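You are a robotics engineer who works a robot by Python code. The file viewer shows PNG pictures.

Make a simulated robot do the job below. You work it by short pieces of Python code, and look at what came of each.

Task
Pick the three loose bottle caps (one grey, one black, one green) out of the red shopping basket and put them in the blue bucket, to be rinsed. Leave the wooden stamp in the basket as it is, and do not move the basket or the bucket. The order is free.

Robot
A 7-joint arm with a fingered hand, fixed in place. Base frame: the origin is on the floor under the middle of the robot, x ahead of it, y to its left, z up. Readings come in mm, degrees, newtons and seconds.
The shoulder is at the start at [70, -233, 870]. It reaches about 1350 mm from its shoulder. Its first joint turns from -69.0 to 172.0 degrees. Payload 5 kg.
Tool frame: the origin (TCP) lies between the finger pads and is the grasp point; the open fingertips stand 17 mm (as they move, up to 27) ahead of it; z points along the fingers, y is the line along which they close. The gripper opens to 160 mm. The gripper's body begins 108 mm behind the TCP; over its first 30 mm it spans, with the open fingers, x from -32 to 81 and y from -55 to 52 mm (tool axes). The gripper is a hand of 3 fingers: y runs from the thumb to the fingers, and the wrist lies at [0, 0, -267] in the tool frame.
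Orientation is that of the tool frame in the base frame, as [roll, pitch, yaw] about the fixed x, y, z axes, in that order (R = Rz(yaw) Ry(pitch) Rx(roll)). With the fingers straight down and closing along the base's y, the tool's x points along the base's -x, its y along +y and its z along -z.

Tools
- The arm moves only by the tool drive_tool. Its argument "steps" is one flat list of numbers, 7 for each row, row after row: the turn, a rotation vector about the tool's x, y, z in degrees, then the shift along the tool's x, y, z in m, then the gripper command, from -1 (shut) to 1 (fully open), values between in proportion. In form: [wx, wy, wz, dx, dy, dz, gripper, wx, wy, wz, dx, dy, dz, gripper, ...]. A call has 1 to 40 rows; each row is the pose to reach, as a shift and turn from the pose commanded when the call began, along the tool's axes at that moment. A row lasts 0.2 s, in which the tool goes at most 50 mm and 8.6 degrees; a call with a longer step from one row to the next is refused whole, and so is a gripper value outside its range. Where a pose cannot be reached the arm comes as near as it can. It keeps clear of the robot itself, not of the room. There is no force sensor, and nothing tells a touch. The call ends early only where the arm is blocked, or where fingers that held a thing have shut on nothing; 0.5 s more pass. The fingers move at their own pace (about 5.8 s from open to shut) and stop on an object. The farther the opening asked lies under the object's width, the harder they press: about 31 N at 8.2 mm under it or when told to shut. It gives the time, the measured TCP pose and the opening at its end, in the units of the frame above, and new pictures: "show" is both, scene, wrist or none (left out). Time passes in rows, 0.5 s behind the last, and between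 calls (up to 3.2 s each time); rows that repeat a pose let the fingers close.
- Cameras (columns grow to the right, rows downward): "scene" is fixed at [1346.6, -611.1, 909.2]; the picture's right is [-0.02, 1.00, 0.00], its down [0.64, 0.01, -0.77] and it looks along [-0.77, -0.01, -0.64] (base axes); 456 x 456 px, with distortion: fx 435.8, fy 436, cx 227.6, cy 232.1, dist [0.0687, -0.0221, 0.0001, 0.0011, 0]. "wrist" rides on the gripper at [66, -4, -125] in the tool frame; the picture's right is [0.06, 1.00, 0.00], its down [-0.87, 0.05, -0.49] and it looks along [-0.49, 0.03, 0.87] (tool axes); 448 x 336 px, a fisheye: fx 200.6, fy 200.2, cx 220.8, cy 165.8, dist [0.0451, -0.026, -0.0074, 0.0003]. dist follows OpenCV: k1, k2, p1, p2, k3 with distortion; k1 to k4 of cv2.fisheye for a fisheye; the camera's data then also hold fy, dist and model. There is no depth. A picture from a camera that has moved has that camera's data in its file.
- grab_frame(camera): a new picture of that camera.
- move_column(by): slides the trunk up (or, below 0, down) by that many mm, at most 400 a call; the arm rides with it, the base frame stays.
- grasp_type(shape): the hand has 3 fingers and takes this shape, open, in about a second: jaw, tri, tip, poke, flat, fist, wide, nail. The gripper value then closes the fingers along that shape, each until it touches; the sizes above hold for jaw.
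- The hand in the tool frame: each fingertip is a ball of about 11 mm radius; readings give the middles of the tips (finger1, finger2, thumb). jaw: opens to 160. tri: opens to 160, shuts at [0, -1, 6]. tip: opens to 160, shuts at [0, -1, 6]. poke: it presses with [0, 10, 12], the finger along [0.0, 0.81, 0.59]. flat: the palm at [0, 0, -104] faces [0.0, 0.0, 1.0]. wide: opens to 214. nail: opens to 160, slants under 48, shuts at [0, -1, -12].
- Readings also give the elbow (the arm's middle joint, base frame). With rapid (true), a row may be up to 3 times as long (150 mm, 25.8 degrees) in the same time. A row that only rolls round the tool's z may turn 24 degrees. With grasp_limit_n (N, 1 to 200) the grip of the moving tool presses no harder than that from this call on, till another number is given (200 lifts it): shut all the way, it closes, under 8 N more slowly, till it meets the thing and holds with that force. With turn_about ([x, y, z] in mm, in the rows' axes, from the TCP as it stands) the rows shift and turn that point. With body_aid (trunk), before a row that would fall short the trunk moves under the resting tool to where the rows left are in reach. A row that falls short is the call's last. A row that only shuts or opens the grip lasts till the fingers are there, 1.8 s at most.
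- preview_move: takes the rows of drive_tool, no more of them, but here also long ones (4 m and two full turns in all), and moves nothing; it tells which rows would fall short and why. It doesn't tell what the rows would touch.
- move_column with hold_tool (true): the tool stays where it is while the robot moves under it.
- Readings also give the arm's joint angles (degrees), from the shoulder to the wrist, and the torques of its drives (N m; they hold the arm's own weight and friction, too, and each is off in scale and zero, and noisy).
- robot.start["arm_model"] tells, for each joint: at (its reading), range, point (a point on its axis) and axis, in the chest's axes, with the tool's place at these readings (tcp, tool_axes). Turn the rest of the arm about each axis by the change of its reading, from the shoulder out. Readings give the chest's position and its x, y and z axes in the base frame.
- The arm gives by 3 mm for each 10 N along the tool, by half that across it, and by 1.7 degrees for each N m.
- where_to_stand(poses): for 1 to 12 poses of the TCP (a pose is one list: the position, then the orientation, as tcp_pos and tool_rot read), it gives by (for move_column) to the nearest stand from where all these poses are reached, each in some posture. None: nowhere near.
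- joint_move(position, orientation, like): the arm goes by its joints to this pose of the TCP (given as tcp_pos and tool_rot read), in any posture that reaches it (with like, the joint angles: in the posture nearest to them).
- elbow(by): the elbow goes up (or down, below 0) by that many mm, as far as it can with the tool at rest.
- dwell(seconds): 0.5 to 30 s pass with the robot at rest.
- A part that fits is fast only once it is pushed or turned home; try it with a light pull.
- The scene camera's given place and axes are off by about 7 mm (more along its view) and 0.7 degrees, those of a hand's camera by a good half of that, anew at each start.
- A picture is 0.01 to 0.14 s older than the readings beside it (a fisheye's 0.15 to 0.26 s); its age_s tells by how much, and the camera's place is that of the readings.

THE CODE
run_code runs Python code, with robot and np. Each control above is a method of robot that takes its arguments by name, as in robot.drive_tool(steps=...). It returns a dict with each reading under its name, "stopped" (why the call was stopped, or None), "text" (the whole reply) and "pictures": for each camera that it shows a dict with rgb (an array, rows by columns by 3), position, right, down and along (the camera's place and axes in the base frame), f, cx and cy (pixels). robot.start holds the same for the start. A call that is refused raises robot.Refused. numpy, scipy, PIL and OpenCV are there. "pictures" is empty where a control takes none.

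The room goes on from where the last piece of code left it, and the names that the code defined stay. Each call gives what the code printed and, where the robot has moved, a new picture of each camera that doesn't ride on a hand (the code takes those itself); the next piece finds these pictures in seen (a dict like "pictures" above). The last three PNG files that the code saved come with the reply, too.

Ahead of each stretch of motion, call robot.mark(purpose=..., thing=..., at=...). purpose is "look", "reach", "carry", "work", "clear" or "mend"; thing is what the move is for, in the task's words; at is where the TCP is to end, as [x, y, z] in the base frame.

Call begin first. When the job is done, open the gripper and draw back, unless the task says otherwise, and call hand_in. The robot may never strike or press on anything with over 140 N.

Request:
begin()

```text
The code runs in /workdir/runs/start0.
time: 0.0
tcp_pos: [595.2, -342.7, 497.4]
tool_rot: [179.9, -0.2, -179.9]
gripper_width: 160.0
shape: jaw
fingertips: [[15.1, 90.3, 7.0], [-15.2, 89.8, 6.8], [-1.0, -92.1, 4.9]]
joint angles: [98.6, 60.5, -102.1, 125.6, -83.9, 0.6, 64.8]
joint torques: [33.59, -4.5, 16.7, 1.62, -0.17, 0.07, 0.23]
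elbow: [377.4, -702.3, 909.7]
trunk travel left (down, up): [-260.0, 680.0]
chest position: [3.8, -3.7, 869.9]
chest axes: [[1.0, 0.0, -0.0036], [0.0, 1.0, 0.0049], [0.0036, -0.0049, 1.0]]
at 0 s; pictures: scene
```

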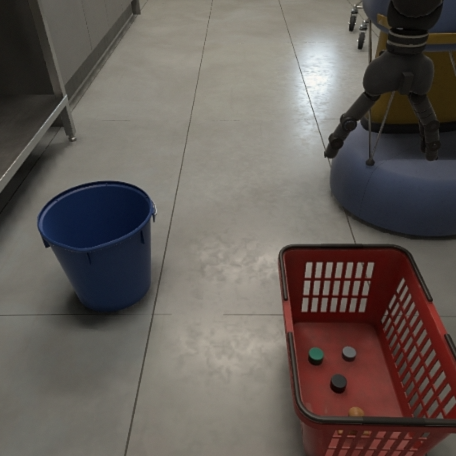

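```python
from PIL import Image
import cv2
s=robot.start
print({k:v for k,v in s.items() if k not in('pictures',)})
sc=robot.grab_frame(camera='scene')['pictures']['scene']
wr=robot.grab_frame(camera='wrist')['pictures']['wrist']
for p in (sc,wr): print({k:v for k,v in p.items() if k!='rgb'})
Image.fromarray(sc['rgb']).resize((1140,1140),Image.BICUBIC).save('s.png')
Image.fromarray(sc['rgb'][230:456,260:456]).resize((980,1130),Image.BICUBIC).save('s2.png')
Image.fromarray(wr['rgb']).resize((1344,1008),Image.BICUBIC).save('w.png')
```

```text
{'stopped': None, 'text': 'time: 0.0\ntcp_pos: [595.2, -342.7, 497.4]\ntool_rot: [179.9, -0.2, -179.9]\ngripper_width: 160.0\nshape: jaw\nfingertips: [[15.1, 90.3, 7.0], [-15.2, 89.8, 6.8], [-1.0, -92.1, 4.9]]\njoint angles: [98.6, 60.5, -102.1, 125.6, -83.9, 0.6, 64.8]\njoint torques: [33.59, -4.5, 16.7, 1.62, -0.17, 0.07, 0.23]\nelbow: [377.4, -702.3, 909.7]\ntrunk travel left (down, up): [-260.0, 680.0]\nchest position: [3.8, -3.7, 869.9]\nchest axes: [[1.0, 0.0, -0.0036], [0.0, 1.0, 0.0049], [0.0036, -0.0049, 1.0]]', 'time': 0.0, 'tcp_pos': [595.2, -342.7, 497.4], 'tool_rot': [179.9, -0.2, -179.9], 'gripper_width': 160.0, 'shape': 'jaw', 'fingertips': [[15.1, 90.3, 7.0], [-15.2, 89.8, 6.8], [-1.0, -92.1, 4.9]], 'joint angles': [98.6, 60.5, -102.1, 125.6, -83.9, 0.6, 64.8], 'joint torques': [33.59, -4.5, 16.7, 1.62, -0.17, 0.07, 0.23], 'elbow': [377.4, -702.3, 909.7], 'trunk travel left (down, up)': [-260.0, 680.0], 'chest position': [3.8, -3.7, 869.9], 'chest axes': [[1.0, 0.0, -0.0036], [0.0, 1.0, 0.0049], [0.0036, -0.0049, 1.0]], 'arm_model': {'at': [98.63, 60.45, -102.13, 125.65, -83.94, 0.55, 64.79], 'range': [[-66.0, 170.0], [-23.0, 147.0], [-147.0, 147.0], [2.0, 144.0], [-84.0, 84.0], [-115.0, 115.0], [-172.0, 172.0]], 'point':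 [[66.9, -141.0, 1.5], [66.9, -228.9, 1.9], [149.0, -375.4, 15.4], [373.4, -699.1, 43.9], [587.9, -334.2, -2.6], [589.3, -335.4, -96.8], [589.6, -335.9, -151.8]], 'axis': [[0.0, -1.0, 0.0049], [0.1536, -0.0049, -0.9881], [0.4872, -0.8696, 0.08], [0.0304, 0.1085, 0.9936], [0.9046, -0.4259, 0.0188], [0.426, 0.9047, -0.0055], [0.0059, -0.0089, -0.9999]], 'slides': [False, False, False, False, False, False, False], 'tcp': [590.8, -337.8, -363.5], 'tool_axes': [[-1.0, 0.0001, -0.0059], [0.0001, 1.0, -0.0089], [0.0059, -0.0089, -0.9999]]}}
{'position': array([1346.6, -611.1,  909.2]), 'right': array([-0.0157,  0.9999,  0.    ]), 'down': array([ 0.6411,  0.0101, -0.7674]), 'along': array([-0.7673, -0.0121, -0.6412]), 'f': 435.8, 'cx': 227.6, 'cy': 232.1, 'fy': 436.0, 'dist': array([ 0.0687, -0.0221,  0.0001,  0.0011,  0.    ]), 'model': 'radial', 'age_s': 0.041}
{'position': array([ 529.2, -346.9,  623.2]), 'right': array([-0.0628,  0.9981,  0.0011]), 'down': array([0.8697, 0.0542, 0.4906]), 'along': array([ 0.4896,  0.0318, -0.8714]), 'f': 200.6, 'cx': 220.8, 'cy': 165.8, 'fy': 200.2, 'dist': array([ 0.0451, -0.026 , -0.0074,  0.0003]), 'model': 'fisheye', 'age_s': 0.195}
at 0 s; pictures: s.png, s2.png, w.png
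```

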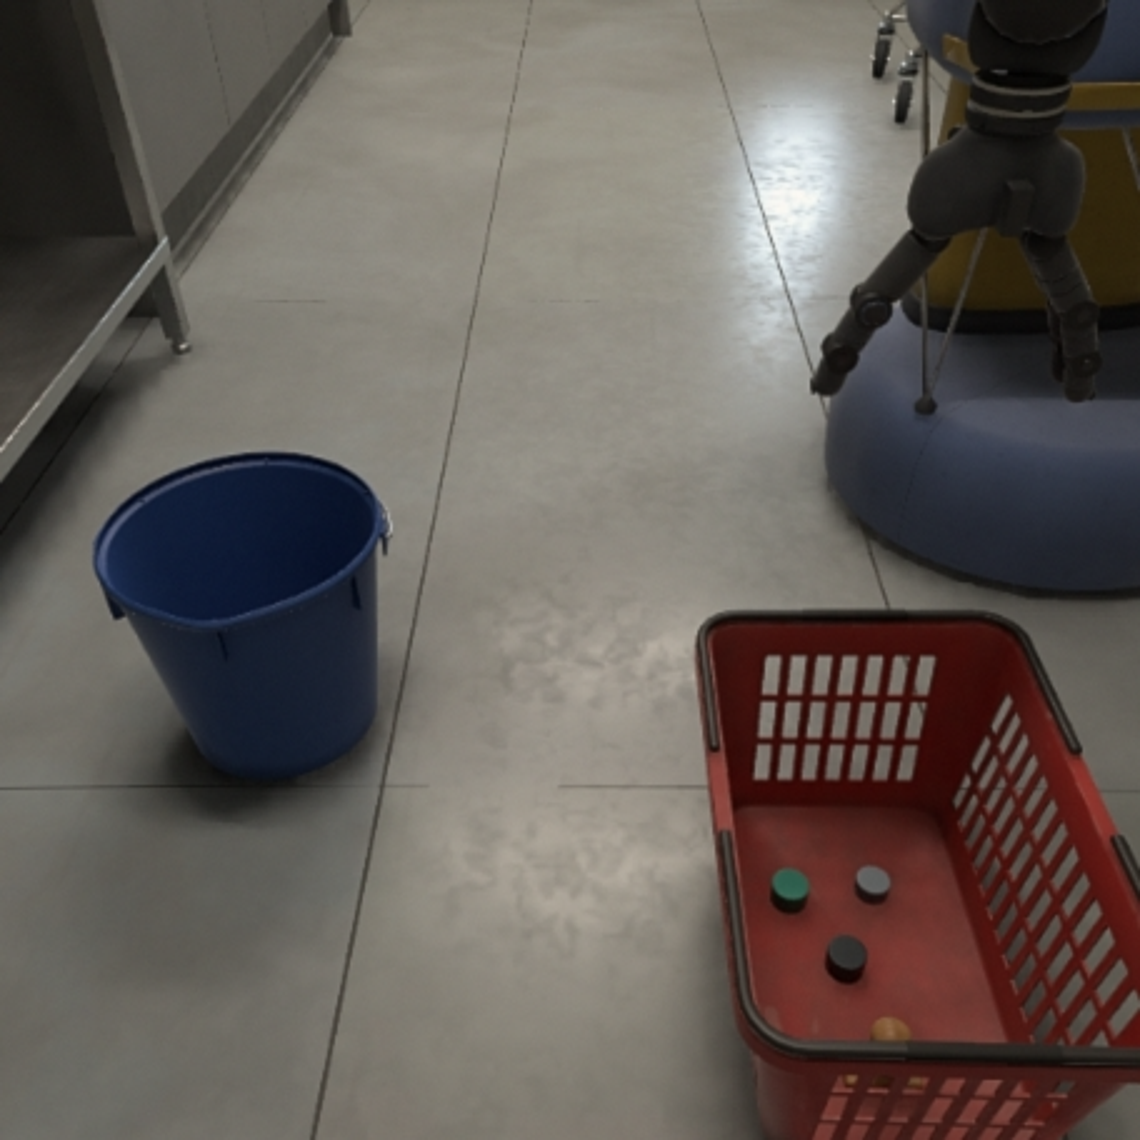

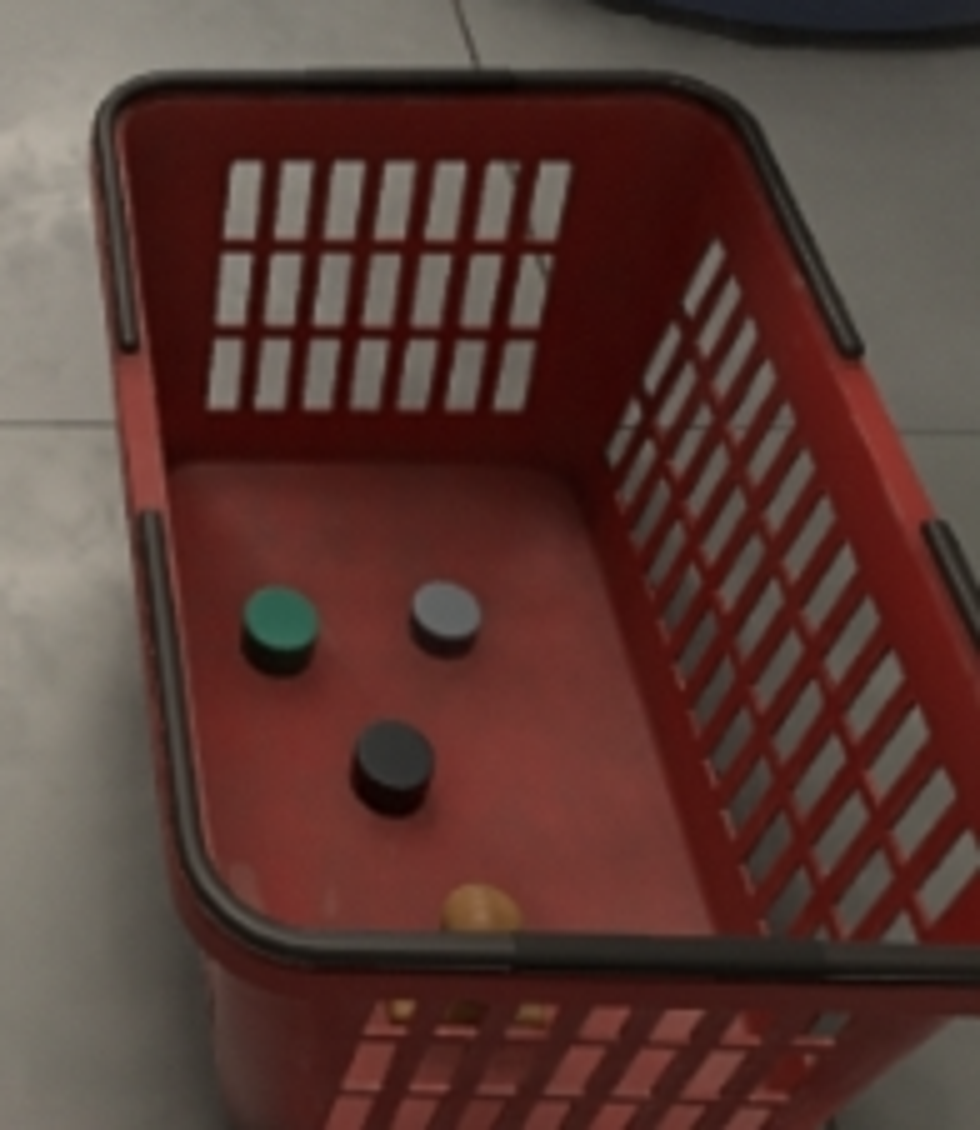

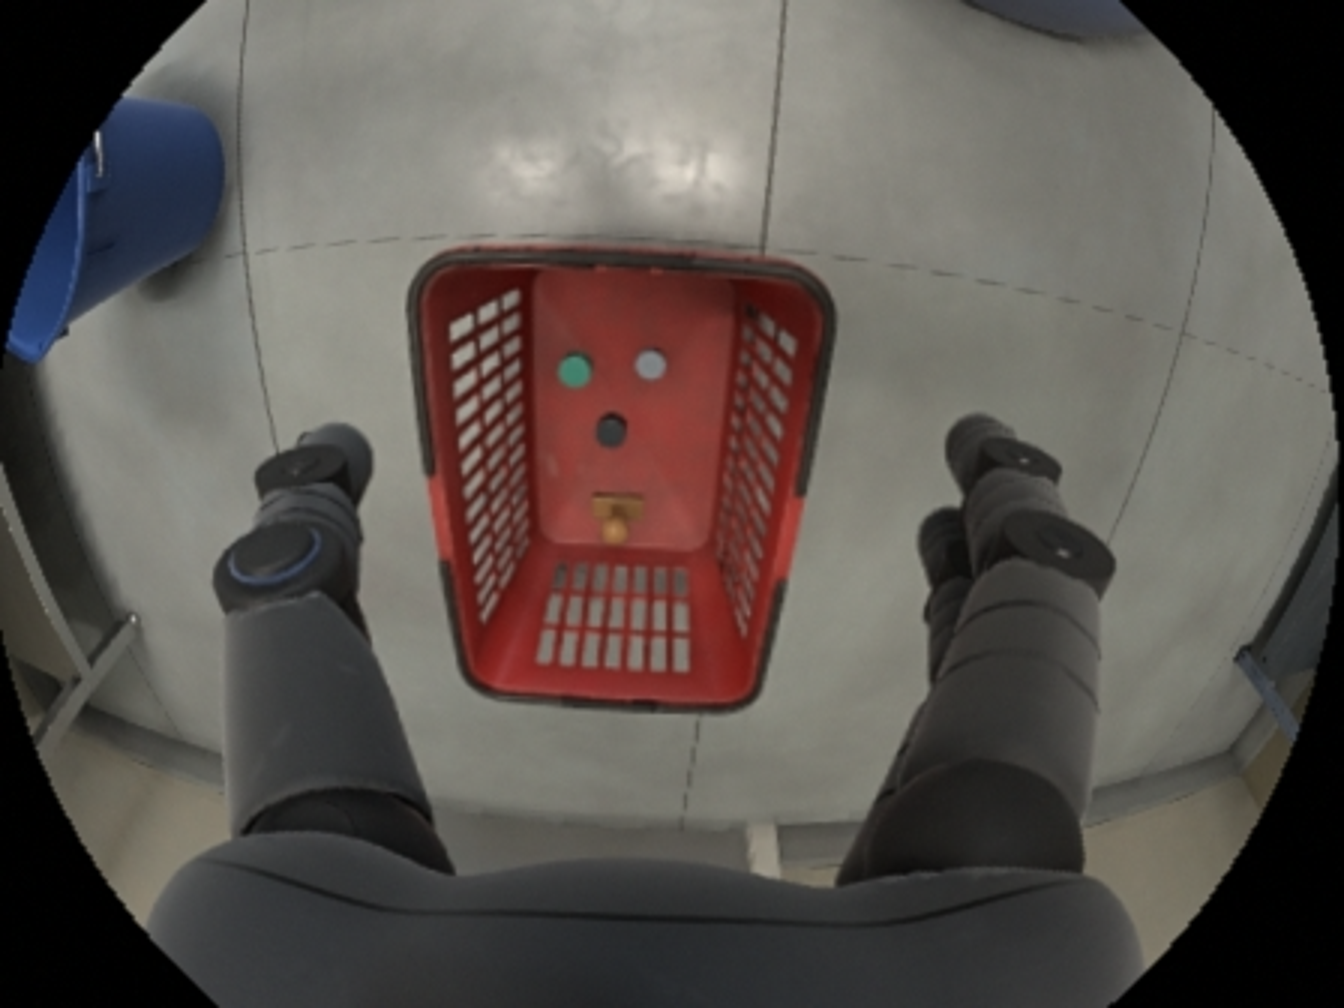

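```python
from scipy.spatial.transform import Rotation as Rot
def Kof(p): return np.array([[p['f'],0,p['cx']],[0,p.get('fy',p['f']),p['cy']],[0,0,1.]])
def ray(p,u,v):
    pt=np.array([[[u,v]]],float)
    if p['model']=='fisheye': n=cv2.fisheye.undistortPoints(pt,Kof(p),np.array(p['dist'],float))[0,0]
    else: n=cv2.undistortPoints(pt,Kof(p),np.array(p['dist'],float))[0,0]
    d=n[0]*np.array(p['right'])+n[1]*np.array(p['down'])+np.array(p['along'])
    return np.array(p['position'],float),d/np.linalg.norm(d)
def onz(p,u,v,z):
    o,d=ray(p,u,v); return o+d*(z-o[2])/d[2]
def proj(p,X):
    X=np.atleast_2d(np.array(X,float))-p['position']
    C=np.stack([X@p['right'],X@p['down'],X@p['along']],1)
    if p['model']=='fisheye': r=cv2.fisheye.projectPoints(C[None],np.zeros(3),np.zeros(3),Kof(p),np.array(p['dist'],float))[0]
    else: r=cv2.projectPoints(C,np.zeros(3),np.zeros(3),Kof(p),np.array(p['dist'],float))[0]
    return r.reshape(-1,2)
def tri(rs):
    A=np.zeros((3,3));b=np.zeros(3)
    for o,d in rs:
        M=np.eye(3)-np.outer(d,d);A+=M;b+=M@o
    X=np.linalg.solve(A,b)
    return X,[float(np.linalg.norm(np.cross(X-o,d))) for o,d in rs]
def crop(p,x0,y0,x1,y1,k,name):
    Image.fromarray(p['rgb'][y0:y1,x0:x1]).resize(((x1-x0)*k,(y1-y0)*k),Image.BICUBIC).save(name)
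np.set_printoptions(precision=1,suppress=True)
S2=lambda x,y:(260+(x+.5)/5-.5,230+(y+.5)/5-.5)
S1=lambda x,y:((x+.5)/2.5-.5,(y+.5)/2.5-.5)
W=lambda x,y:((x+.5)/3-.5,(y+.5)/3-.5)
for n,a,b in [('green',(281,620),(575,371)),('grey',(446,611),(651,365)),('black',(394,756),(611,432)),('knob',(482,918),(614,531)),
   ('handleendL far',(129,350),(430,476)),('handleendL near',(150,512),(446,563)),('handleendR far',(853,355),(801,497)),('handleendR near',(932,522),(783,579))]:
    print(n,tri([ray(sc,*S2(*a)),ray(wr,*W(*b))]))
for a in [(96,555),(385,520),(265,455),(200,628)]:
    print([onz(sc,*S1(*a),z) for z in (220,250,280)])
for a in [(270,780),(376,705),(205,755)]:
    print(onz(sc,*S1(*a),0))
crop(sc,20,165,180,325,7,'s.png')
crop(wr,125,70,290,245,6,'w.png')
crop(wr,0,20,100,130,9,'w2.png')
```

```text
green (array([ 724.3, -419.2,   18.2]), [8.291017036436932, 8.291017036437015])
grey (array([ 715. , -339.5,   13.8]), [8.59520783608645, 8.595207836086418])
black (array([ 793.3, -379.1,   16.2]), [8.718493335077534, 8.718493335077548])
knob (array([ 892.4, -370.1,   62.3]), [8.823839352275744, 8.82383935227574])
handleendL far (array([ 743.5, -507.3,  229.3]), [5.71158507299226, 5.711585072992338])
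handleendL near (array([ 825.1, -505.6,  229.2]), [4.626874022680194, 4.626874022680189])
handleendR far (array([ 744.8, -220.7,  230.8]), [7.528187692865598, 7.5281876928656315])
handleendR near (array([ 825. , -220.1,  229.1]), [8.557486021276354, 8.55748602127639])
[array([  488.6, -1100.6,   220. ]), array([  526. , -1079.3,   250. ]), array([  563.3, -1058. ,   280. ])]
[array([ 424.6, -820.7,  220. ]), array([ 464.7, -811.6,  250. ]), array([ 504.8, -802.4,  280. ])]
[array([ 303.8, -974.5,  220. ]), array([ 349.2, -958.7,  250. ]), array([ 394.6, -942.8,  280. ])]
[array([ 595.5, -967.7,  220. ]), array([ 628.2, -952.2,  250. ]), array([ 660.9, -936.7,  280. ])]
[ 593.1 -941.6    0. ]
[ 483.  -846.2    0. ]
[  559.1 -1019.6     0. ]
at 0 s; pictures: s.png, w.png, w2.png
```

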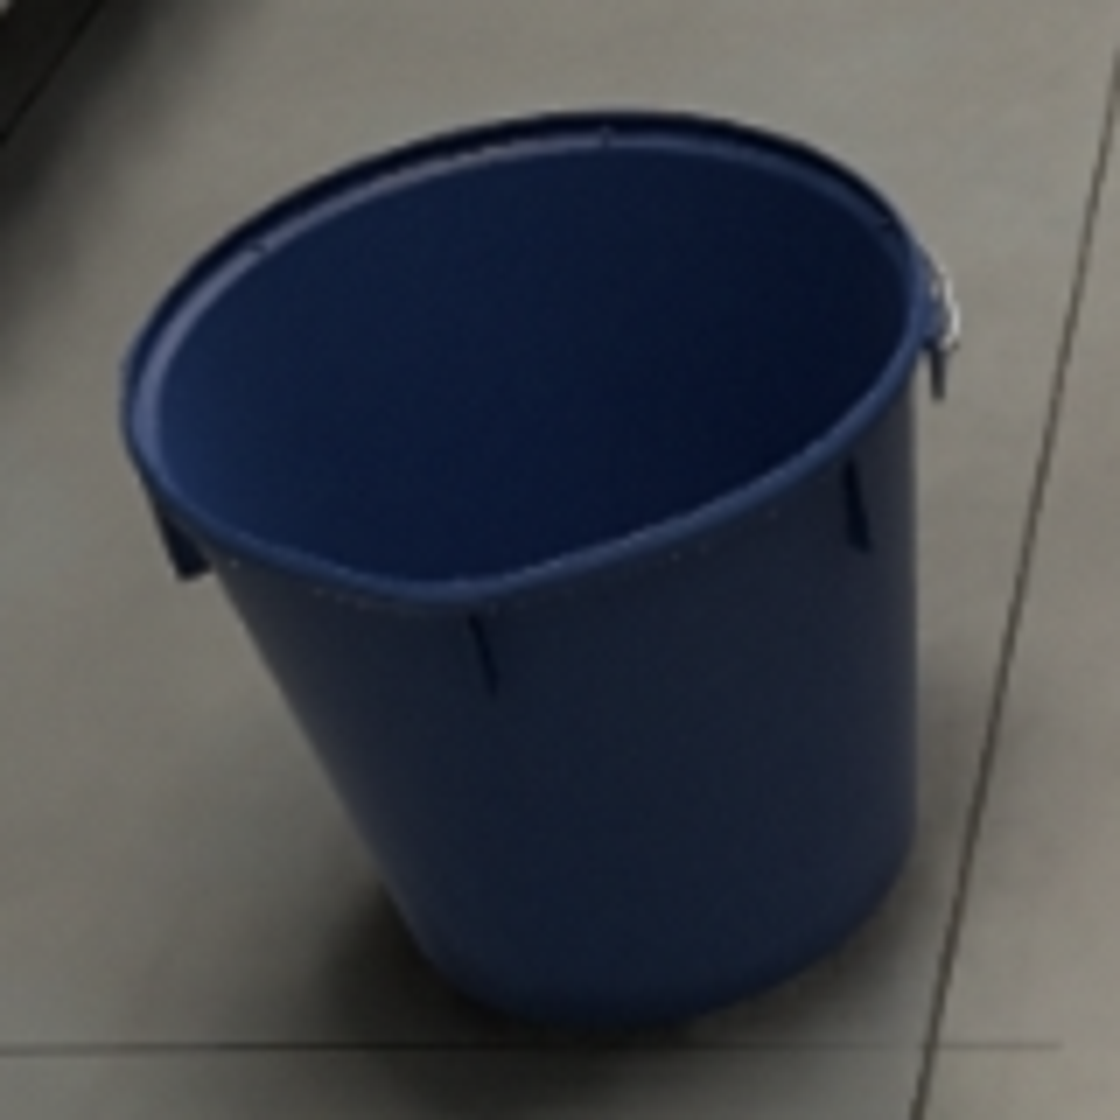

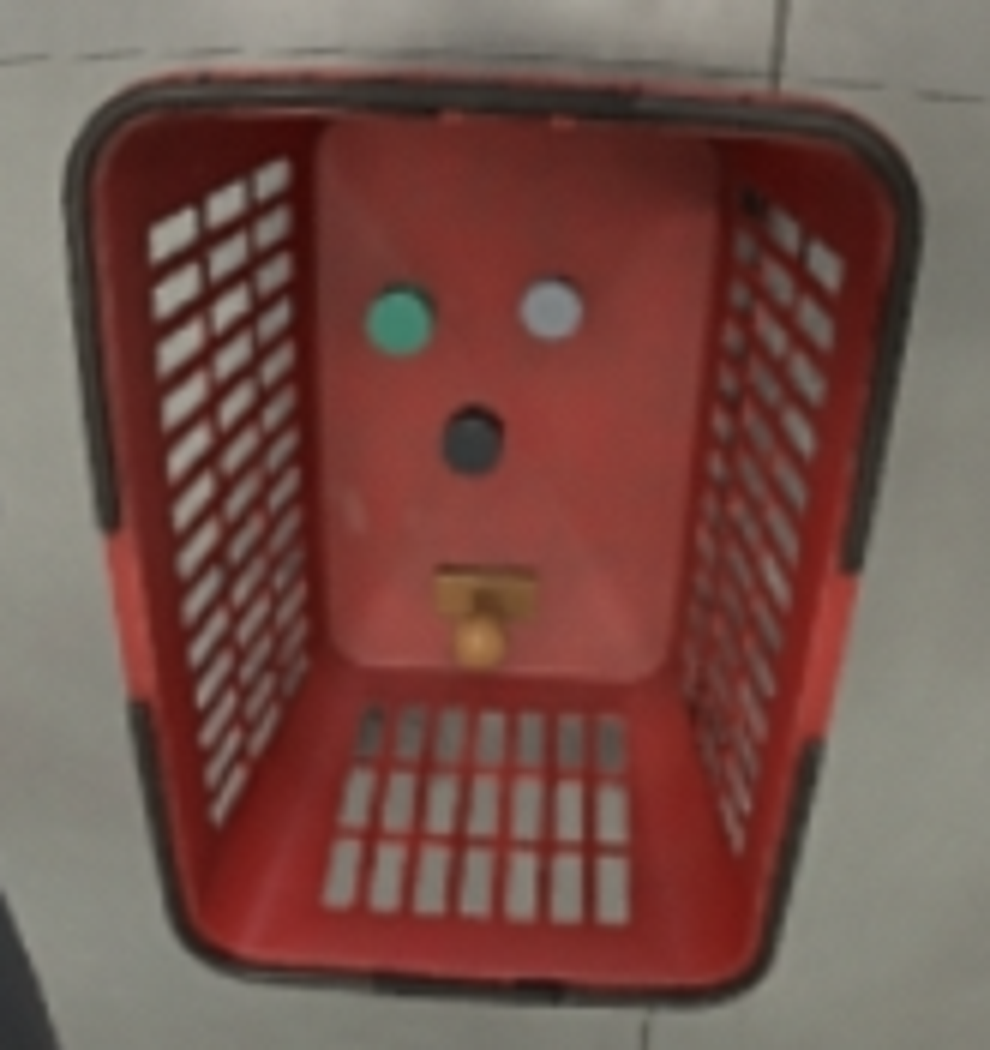

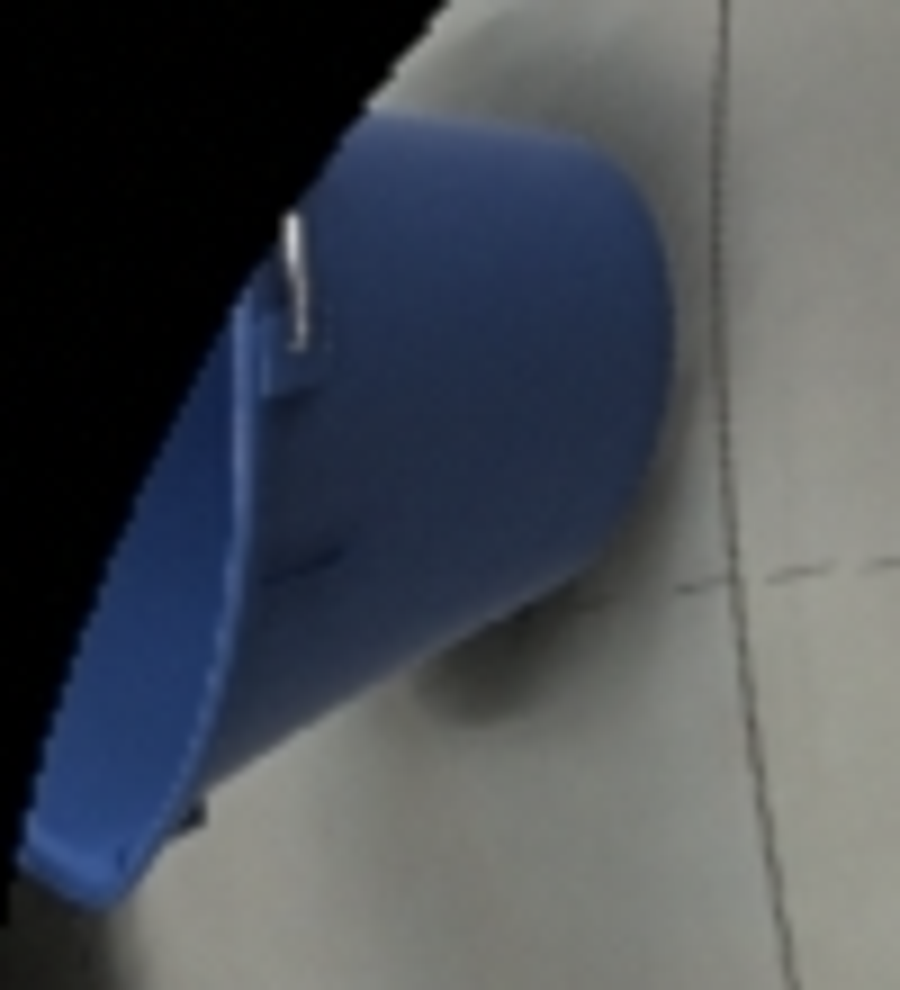

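```python
W2=lambda x,y:(125+(x+.5)/6-.5,70+(y+.5)/6-.5)
for n,a,b in [('green',(281,620),(399,322)),('grey',(446,611),(552,310)),('black',(394,756),(472,444))]:
    print(n,onz(sc,*S2(*a),18),onz(wr,*W2(*b),18))
print('diam',[np.linalg.norm(onz(wr,*W2(*a),18)-onz(wr,*W2(*b),18)) for a,b in [((366,322),(433,322)),((521,310),(583,310)),((442,444),(503,444))]])
print('diam',[np.linalg.norm(onz(sc,*S2(*a),18)-onz(sc,*S2(*b),18)) for a,b in [((244,622),(318,622)),((412,611),(481,611)),((355,756),(434,756))]])
print('floor');
for b in [(316,200),(322,600),(716,200),(678,620),(500,675),(520,120)]: print(onz(wr,*W2(*b),4))
print(onz(sc,*S2(350,462),4))
print('rim in')
for b in [(102,200),(135,560),(185,900),(885,230),(828,580),(765,920),(500,120),(470,975)]: print(onz(wr,*W2(*b),228))
print('stamp')
for b in [(437,575),(537,578),(437,615),(537,618)]: print(onz(wr,*W2(*b),20))
def pose(r): return np.array(r['tcp_pos'],float),Rot.from_euler('xyz',r['tool_rot'],degrees=True).as_matrix()
P,R=pose(s)
tips=P+np.array(s['fingertips'])@R.T
def over(p,pts,box,k,name,rad=None):
    x0,y0,x1,y1=box
    im=np.array(Image.fromarray(p['rgb'][y0:y1,x0:x1]).resize(((x1-x0)*k,(y1-y0)*k),Image.BICUBIC))
    for X,uv in zip(pts,proj(p,pts)):
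        c=(int(round((uv[0]-x0+.5)*k-.5)),int(round((uv[1]-y0+.5)*k-.5)))
        cv2.circle(im,c,2,(255,255,0),-1)
        if rad: cv2.circle(im,c,int(rad*p['f']*k/np.linalg.norm(X-p['position'])),(255,255,0),1)
    Image.fromarray(im).save(name)
over(sc,tips,(310,40,456,180),7,'s.png',11)
over(wr,tips,(60,110,390,230),4,'w.png',11)
th=np.linspace(0,2*np.pi,40)
circ=lambda c,r:np.stack([c[0]+r*np.cos(th),c[1]+r*np.sin(th),c[2]+0*th],1)
over(sc,np.vstack([circ((497,-943,0),97),circ((497,-943,257),133)]),(20,165,180,325),6,'s2.png')
```

```text
green [ 727.  -411.3   18. ] [ 721.4 -427.8   18. ]
grey [ 720.  -332.4   18. ] [ 710.7 -348.    18. ]
black [ 796.7 -371.1   18. ] [ 789.3 -387.5   18. ]
diam [np.float64(35.55472839419935), np.float64(32.221817386744895), np.float64(33.45007467657383)]
diam [np.float64(34.994257155500755), np.float64(32.612055351015194), np.float64(35.26388654877631)]
floor
[ 660.2 -474.2    4. ]
[ 902.4 -477.4    4. ]
[ 649.2 -266.9    4. ]
[ 902.9 -261.7    4. ]
[ 949.7 -367.8    4. ]
[ 614.3 -369.8    4. ]
[ 621.3 -359.1    4. ]
rim in
[ 613.2 -504.1  228. ]
[ 754.2 -504.7  228. ]
[ 938.  -506.7  228. ]
[ 610.5 -237.5  228. ]
[ 746.5 -236.8  228. ]
[ 929.2 -233.6  228. ]
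[ 583.9 -367.9  228. ]
[ 975.2 -370.4  228. ]
stamp
[ 871.6 -405.7   20. ]
[ 870. -348.   20.]
[ 898.7 -405.6   20. ]
[ 897.  -346.8   20. ]
at 0 s; pictures: s.png, w.png, s2.png
```

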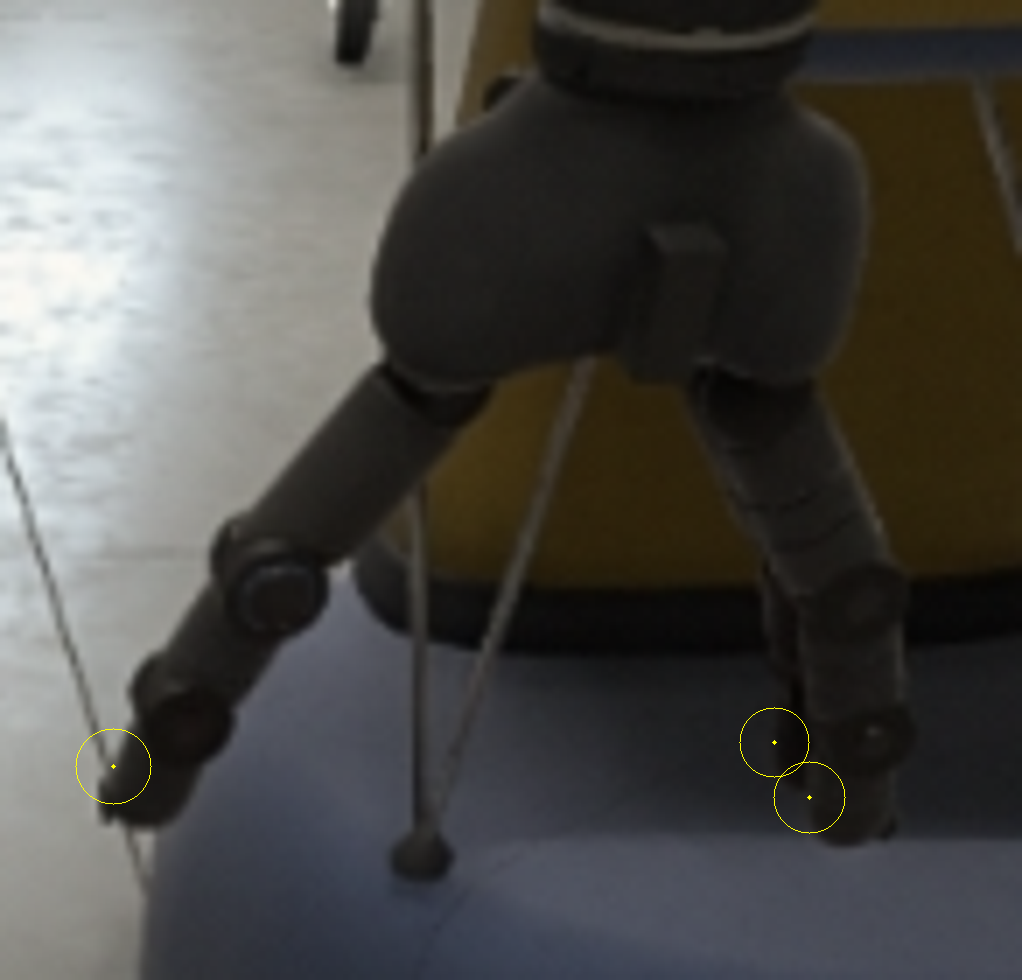

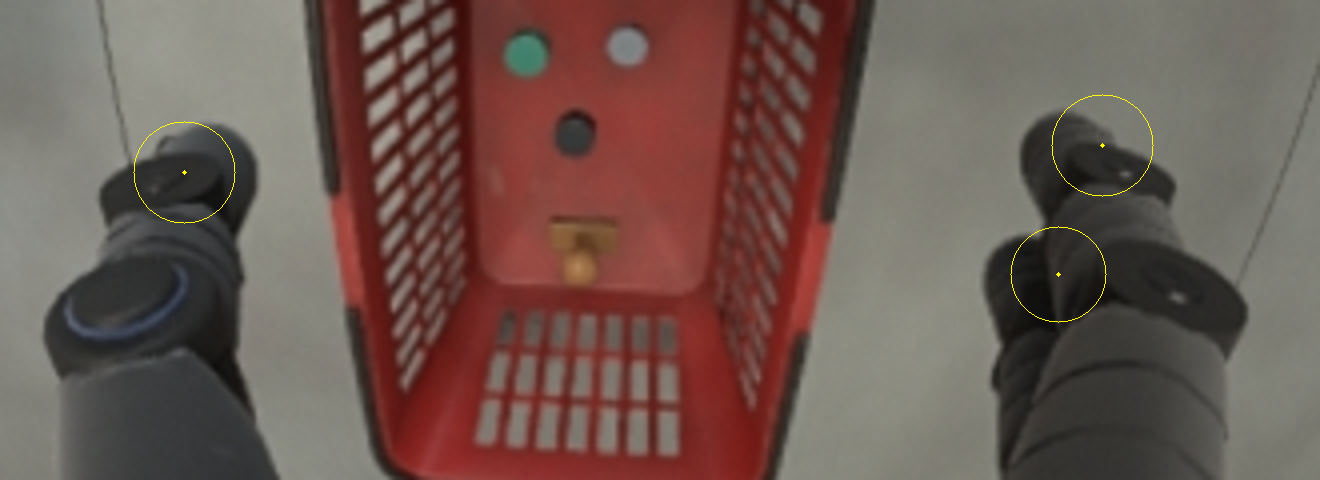

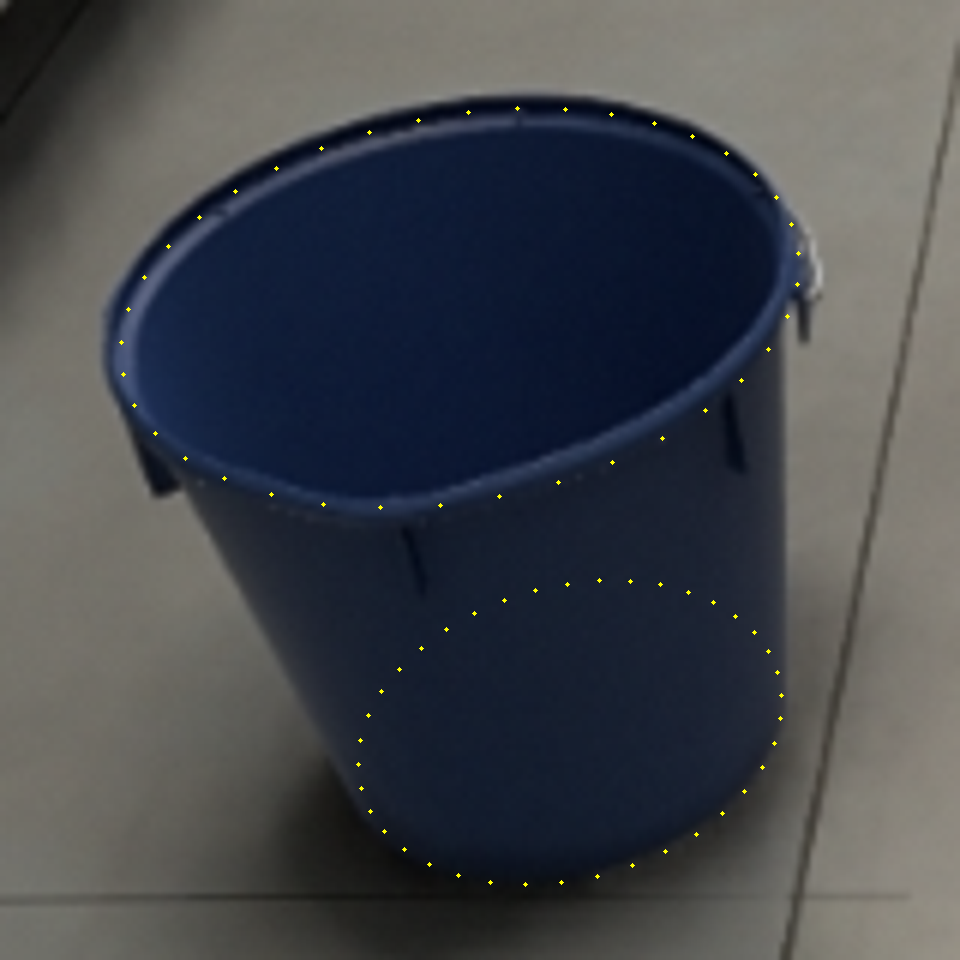

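```python
def Rd(yaw): return Rot.from_euler('xyz',[180,0,yaw],degrees=True).as_matrix()
g_of=lambda w: float(np.clip(w/80-1,-1,1))
def rows_of(P0,R0,lst):
    out=[]
    for p,Rm,g in lst:
        out+=list(Rot.from_matrix(R0.T@Rm).as_rotvec(degrees=True))+list(R0.T@(np.array(p,float)-P0)/1000)+[g]
    return [float(x) for x in out]
poses=[[790,-386,22,180,0,180],[712,-346,22,180,0,135],[722,-426,22,180,0,100],[510,-980,25,180,0,135],[490,-990,25,180,0,90],[490,-959,330,180,0,135],[790,-386,300,180,0,180]]
print(robot.where_to_stand(poses=poses)['text'])
seq=[((780,-382,280),180),((790,-386,22),180),((790,-386,310),180),((500,-970,330),135),((510,-980,25),135),((500,-970,330),135),((712,-346,310),135),((712,-346,22),135),((712,-346,310),135),((722,-426,310),100),((722,-426,22),100)]
print(robot.preview_move(steps=rows_of(P,R,[(p,Rd(y),0) for p,y in seq[:8]]))['text'])
print(robot.preview_move(steps=rows_of(P,R,[(p,Rd(y),0) for p,y in seq[9:]]))['text'])
```

```text
by: -200.0
every row is in reach
fingertips at the last pose, as now bent (base frame): [[765.0, -272.0, 17.0], [787.0, -294.0, 17.0], [647.0, -411.0, 19.0]]
every row is in reach
fingertips at the last pose, as now bent (base frame): [[808.0, -396.0, 18.0], [813.0, -426.0, 18.0], [631.0, -442.0, 19.0]]
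at 0 s; pictures: scene
```

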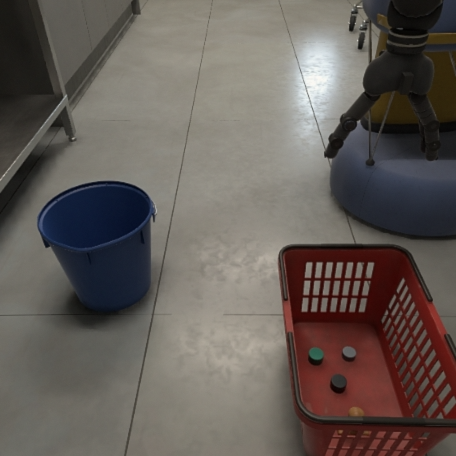

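```python
for q in poses: print(q,robot.where_to_stand(poses=[q])['text'])
up=np.array([0,0,200])
print(robot.preview_move(steps=rows_of(P,R,[(np.array(p)+up,Rd(y),0) for p,y in seq[:8]]))['text'])
seq2=[((722,-426,310),100),((722,-426,22),100),((722,-426,310),100),((490,-980,330),70),((490,-990,25),70)]
print(robot.preview_move(steps=rows_of(P,R,[(np.array(p)+up,Rd(y),0) for p,y in seq2]))['text'])
```

```text
[790, -386, 22, 180, 0, 180] by: -200.0
[712, -346, 22, 180, 0, 135] by: 0.0
[722, -426, 22, 180, 0, 100] by: -100.0
[510, -980, 25, 180, 0, 135] by: -200.0
[490, -990, 25, 180, 0, 90] by: -200.0
[490, -959, 330, 180, 0, 135] by: -100.0
[790, -386, 300, 180, 0, 180] by: 0.0
would fall short: row 4, 5, 6, 7 (row 4: joint 3, 5 at its end (1 is at the shoulder); short by 199.0 mm and 14.0 degrees; another posture of the arm reaches the last pose; with body_aid the robot looks for a place from which the rows are in reach)
fingertips at the last pose, as now bent (base frame): [[765.0, -272.0, 217.0], [786.0, -293.0, 217.0], [646.0, -411.0, 219.0]]
would fall short: row 4, 5 (row 4: joint 3, 5 at its end (1 is at the shoulder); short by 242.0 mm and 13.0 degrees; another posture of the arm reaches the last pose; with body_aid the robot looks for a place from which the rows are in reach)
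fingertips at the last pose, as now bent (base frame): [[578.0, -1007.0, 221.0], [568.0, -1035.0, 221.0], [402.0, -958.0, 222.0]]
at 0 s; pictures: scene
```

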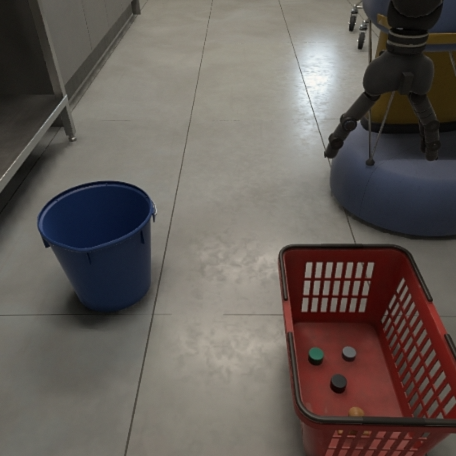

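```python
seqA=[((780,-382,280),180),((790,-386,15),180),((790,-386,310),180),((500,-970,320),135),((520,-1000,15),135),((500,-970,320),135),((712,-346,310),135),((712,-346,15),135)]
seqB=[((722,-426,310),100),((722,-426,15),100),((722,-426,310),100),((490,-980,320),70),((490,-1010,15),70),((490,-980,400),70)]
for dz in (0,40,80,120):
    up=np.array([0,0,dz])
    for sq in (seqA,seqB):
        print(dz,robot.preview_move(steps=rows_of(P,R,[(np.array(p)+up,Rd(y),0) for p,y in sq]))['text'].split('\n')[0])
```

```text
0 every row is in reach
0 every row is in reach
40 every row is in reach
40 every row is in reach
80 every row is in reach
80 would fall short: row 6 (row 6: joint 5 at its end (1 is at the shoulder); short by 22.0 mm and 0.0 degrees; another posture of the arm reaches the last pose; with body_aid the robot looks for a place from which the rows are in reach)
120 every row is in reach
120 would fall short: row 6 (row 6: joint 5 at its end (1 is at the shoulder); short by 60.0 mm and 0.0 degrees; another posture of the arm reaches the last pose; with body_aid the robot looks for a place from which the rows are in reach)
at 0 s; pictures: scene
```

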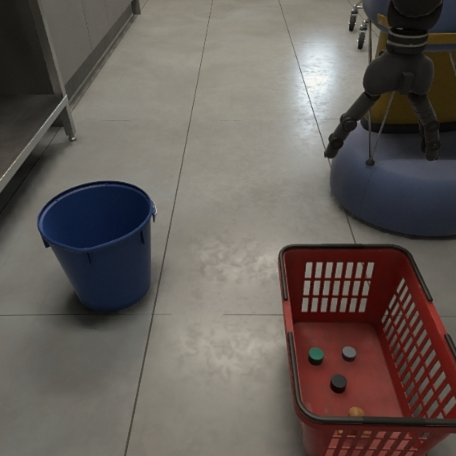

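```python
cmdP,cmdR=P.copy(),R.copy(); cmdYaw=180.; last=s
def rounded(pts,rad):
    pts=[np.array(p,float) for p in pts]; out=[pts[0]]
    for i in range(1,len(pts)-1):
        a,b,c=pts[i-1],pts[i],pts[i+1]
        la,lc=np.linalg.norm((a-b)[:3]),np.linalg.norm((c-b)[:3])
        r=rad[i-1] if hasattr(rad,'__len__') else rad
        p0=b+(a-b)*min(r/la,1 if i==1 else .5); p2=b+(c-b)*min(r/lc,1 if i==len(pts)-2 else .5)
        for t in np.linspace(0,1,20): out.append((1-t)**2*p0+2*t*(1-t)*b+t*t*p2)
    out.append(pts[-1]); return np.array(out)
def plan(way,rad=80,vmax=44,acc=12,vend=4,v0=6):
    # way: list of (x,y,z,yaw); returns per-row samples
    pl=rounded([list(cmdP)+[cmdYaw]]+list(way),rad)
    d=np.maximum(np.linalg.norm(np.diff(pl[:,:3],axis=0),axis=1),np.abs(np.diff(pl[:,3]))*5.8)+1e-9
    S=np.r_[0,np.cumsum(d)]; L=S[-1]
    ss=np.linspace(0,L,2000)
    v=np.minimum(vmax,np.minimum(np.sqrt(v0**2+2*acc*ss),np.sqrt(vend**2+2*acc*.6*(L-ss))))
    T=np.r_[0,np.cumsum(np.diff(ss)/((v[1:]+v[:-1])/2))]
    n=int(np.ceil(T[-1])); sk=np.interp(np.linspace(0,T[-1],n+1)[1:],T,ss)
    return np.stack([np.interp(sk,S,pl[:,j]) for j in range(4)],1)
def run(samples,g,show='both',**kw):
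    global cmdP,cmdR,cmdYaw,last
    gs=g if hasattr(g,'__len__') else [g]*len(samples)
    st=rows_of(cmdP,cmdR,[(q[:3],Rd(q[3]),gg) for q,gg in zip(samples,gs)])
    r=robot.drive_tool(steps=st,show=show,**kw) if show else robot.drive_tool(steps=st,**kw)
    last=r
    cmdP=np.array(samples[-1][:3],float);cmdYaw=float(samples[-1][3]);cmdR=Rd(cmdYaw)
    print('cmd',cmdP,cmdYaw,'rows',len(samples),'stopped',r['stopped']);print(r['text'])
    if r['stopped']:
        cmdP,cmdR=pose(r); cmdYaw=r['tool_rot'][2]%360
    return r
robot.mark(purpose='reach',thing='black bottle cap',at=[790,-386,28])
sm=plan([(790,-386,330,180),(790,-386,100,180)],rad=160,vmax=32,acc=9)
r=run(sm,g_of(58))
w1=r['pictures']['wrist']; s1=r['pictures']['scene']
w1=robot.grab_frame(camera='wrist')['pictures']['wrist']
Image.fromarray(w1['rgb']).resize((1344,1008),Image.BICUBIC).save('w.png')
```

```text
cmd [ 790. -386.  100.] 180.0 rows 19 stopped None
time: 5.0
tcp_pos: [791.0, -385.5, 101.6]
tool_rot: [179.9, 0.2, -179.9]
gripper_width: 58.5
shape: jaw
fingertips: [[14.4, 40.4, 6.0], [-14.8, 39.3, 5.8], [0.3, -41.1, 4.4]]
joint angles: [74.4, 39.6, -116.2, 73.8, -51.8, -2.5, 36.4]
joint torques: [47.65, 5.91, 14.56, 1.78, -0.29, 0.27, 0.2]
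elbow: [502.7, -566.3, 729.0]
joints allow a turn about the tool's z of: [150.0, -220.0]
trunk travel left (down, up): [-260.0, 680.0]
chest position: [4.8, -4.5, 869.6]
chest axes: [[1.0, 0.0, -0.0047], [0.0, 1.0, 0.0045], [0.0047, -0.0045, 1.0]]
at 5 s; pictures: scene, w.png
```

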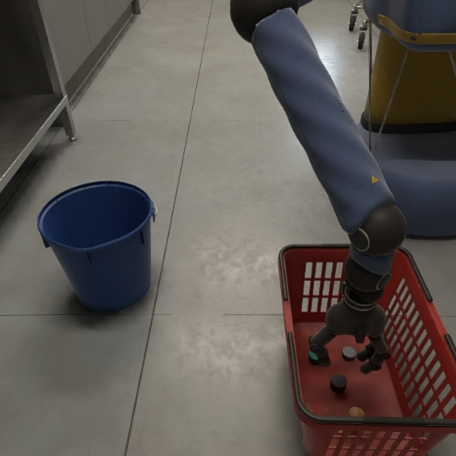

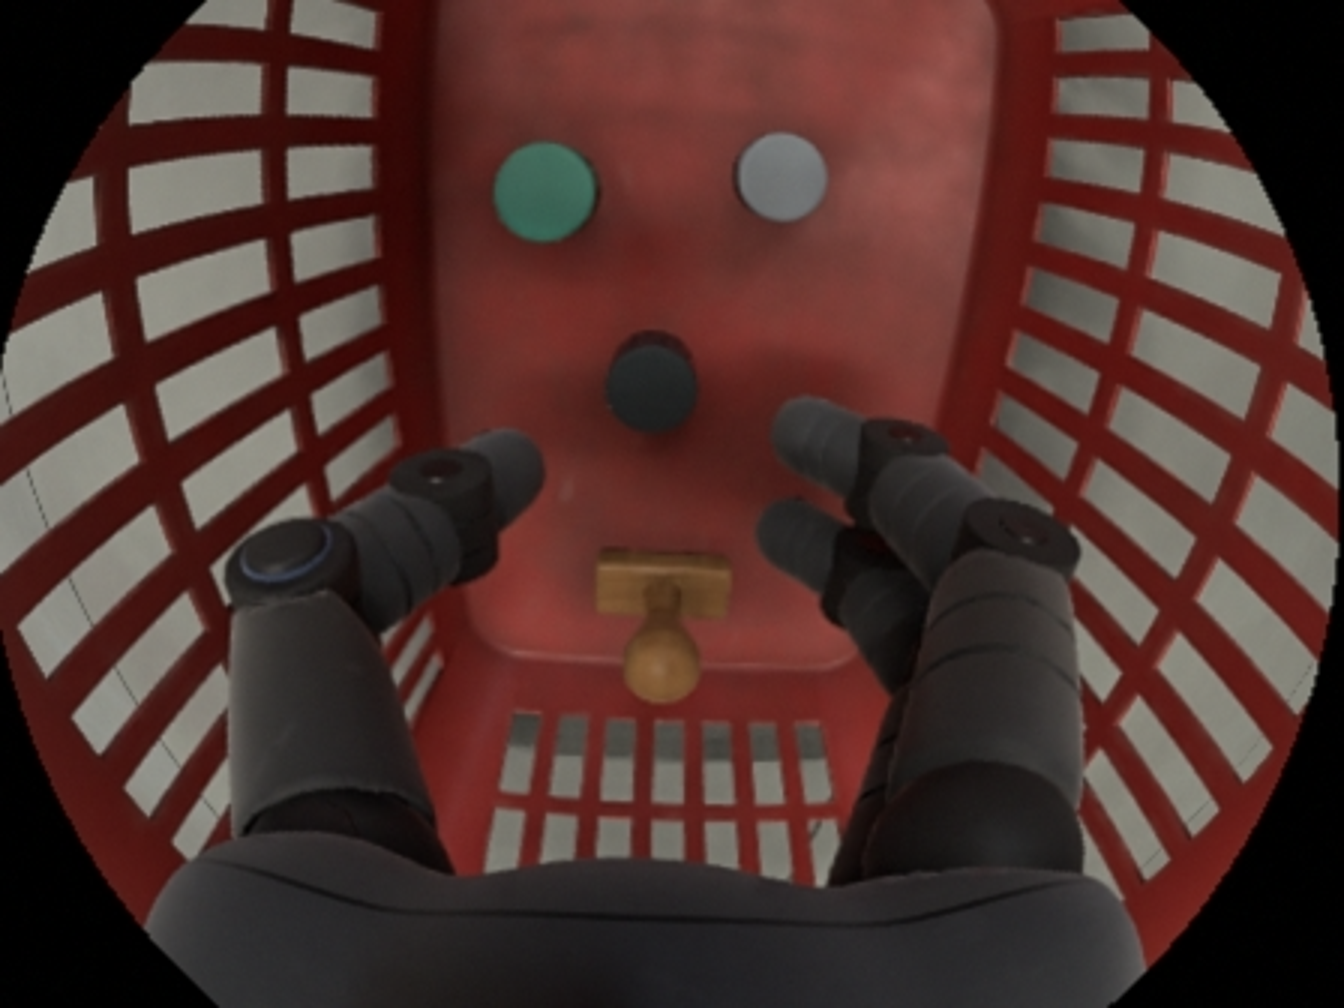

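```python
P1,R1=pose(r)
for n,a,b in [('green',(545,192),(399,322)),('grey',(782,177),(552,310)),('black',(652,388),(472,444)),('knob',(662,665),(479,645))]:
    print(n,tri([ray(w1,*W(*a)),ray(wr,*W2(*b))]),onz(w1,*W(*a),20))
def toolx(p,Pq,Rq,u,v,x):
    o,d=ray(p,u,v);o=Rq.T@(o-Pq);d=Rq.T@d
    return o+d*(x-o[0])/d[0]
for a in [(290,552),(228,580),(437,473),(1020,530),(1078,555),(903,437)]: print(a,toolx(w1,P1,R1,*W(*a),14 if a[0]<600 else 28))
tips=P1+np.array(r['fingertips'])@R1.T
over(w1,tips,(130,30,310,240),6,'w.png',11)
over(s1,tips,(290,290,410,430),8,'s.png',11)
crop(sc,300,335,370,400,16,'s2.png')
```

```text
green (array([ 727.9, -432.2,   -1.1]), [1.846699392839051, 1.8466993928390527]) [ 727.9 -430.1   20. ]
grey (array([ 717.2, -348. ,   -3.6]), [0.02603206125076016, 0.02603206125080962]) [ 717.9 -352.4   20. ]
black (array([ 821. , -391.5,  -54. ]), [1.1149156522883819, 1.1149156522884998]) [ 796.2 -390.8   20. ]
knob (array([ 892.4, -379.7,   60.9]), [1.643942430059242, 1.643942430059239]) [ 934.7 -378.7   20. ]
(290, 552) [ 14.  -61.7 -57.2]
(228, 580) [ 14.  -68.8 -66. ]
(437, 473) [ 14.  -45.6 -28.2]
(1020, 530) [ 28.   47.5 -62.1]
(1078, 555) [ 28.   54.5 -68.2]
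(903, 437) [ 28.   40.1 -31.1]
at 5 s; pictures: w.png, s.png, s2.png
```

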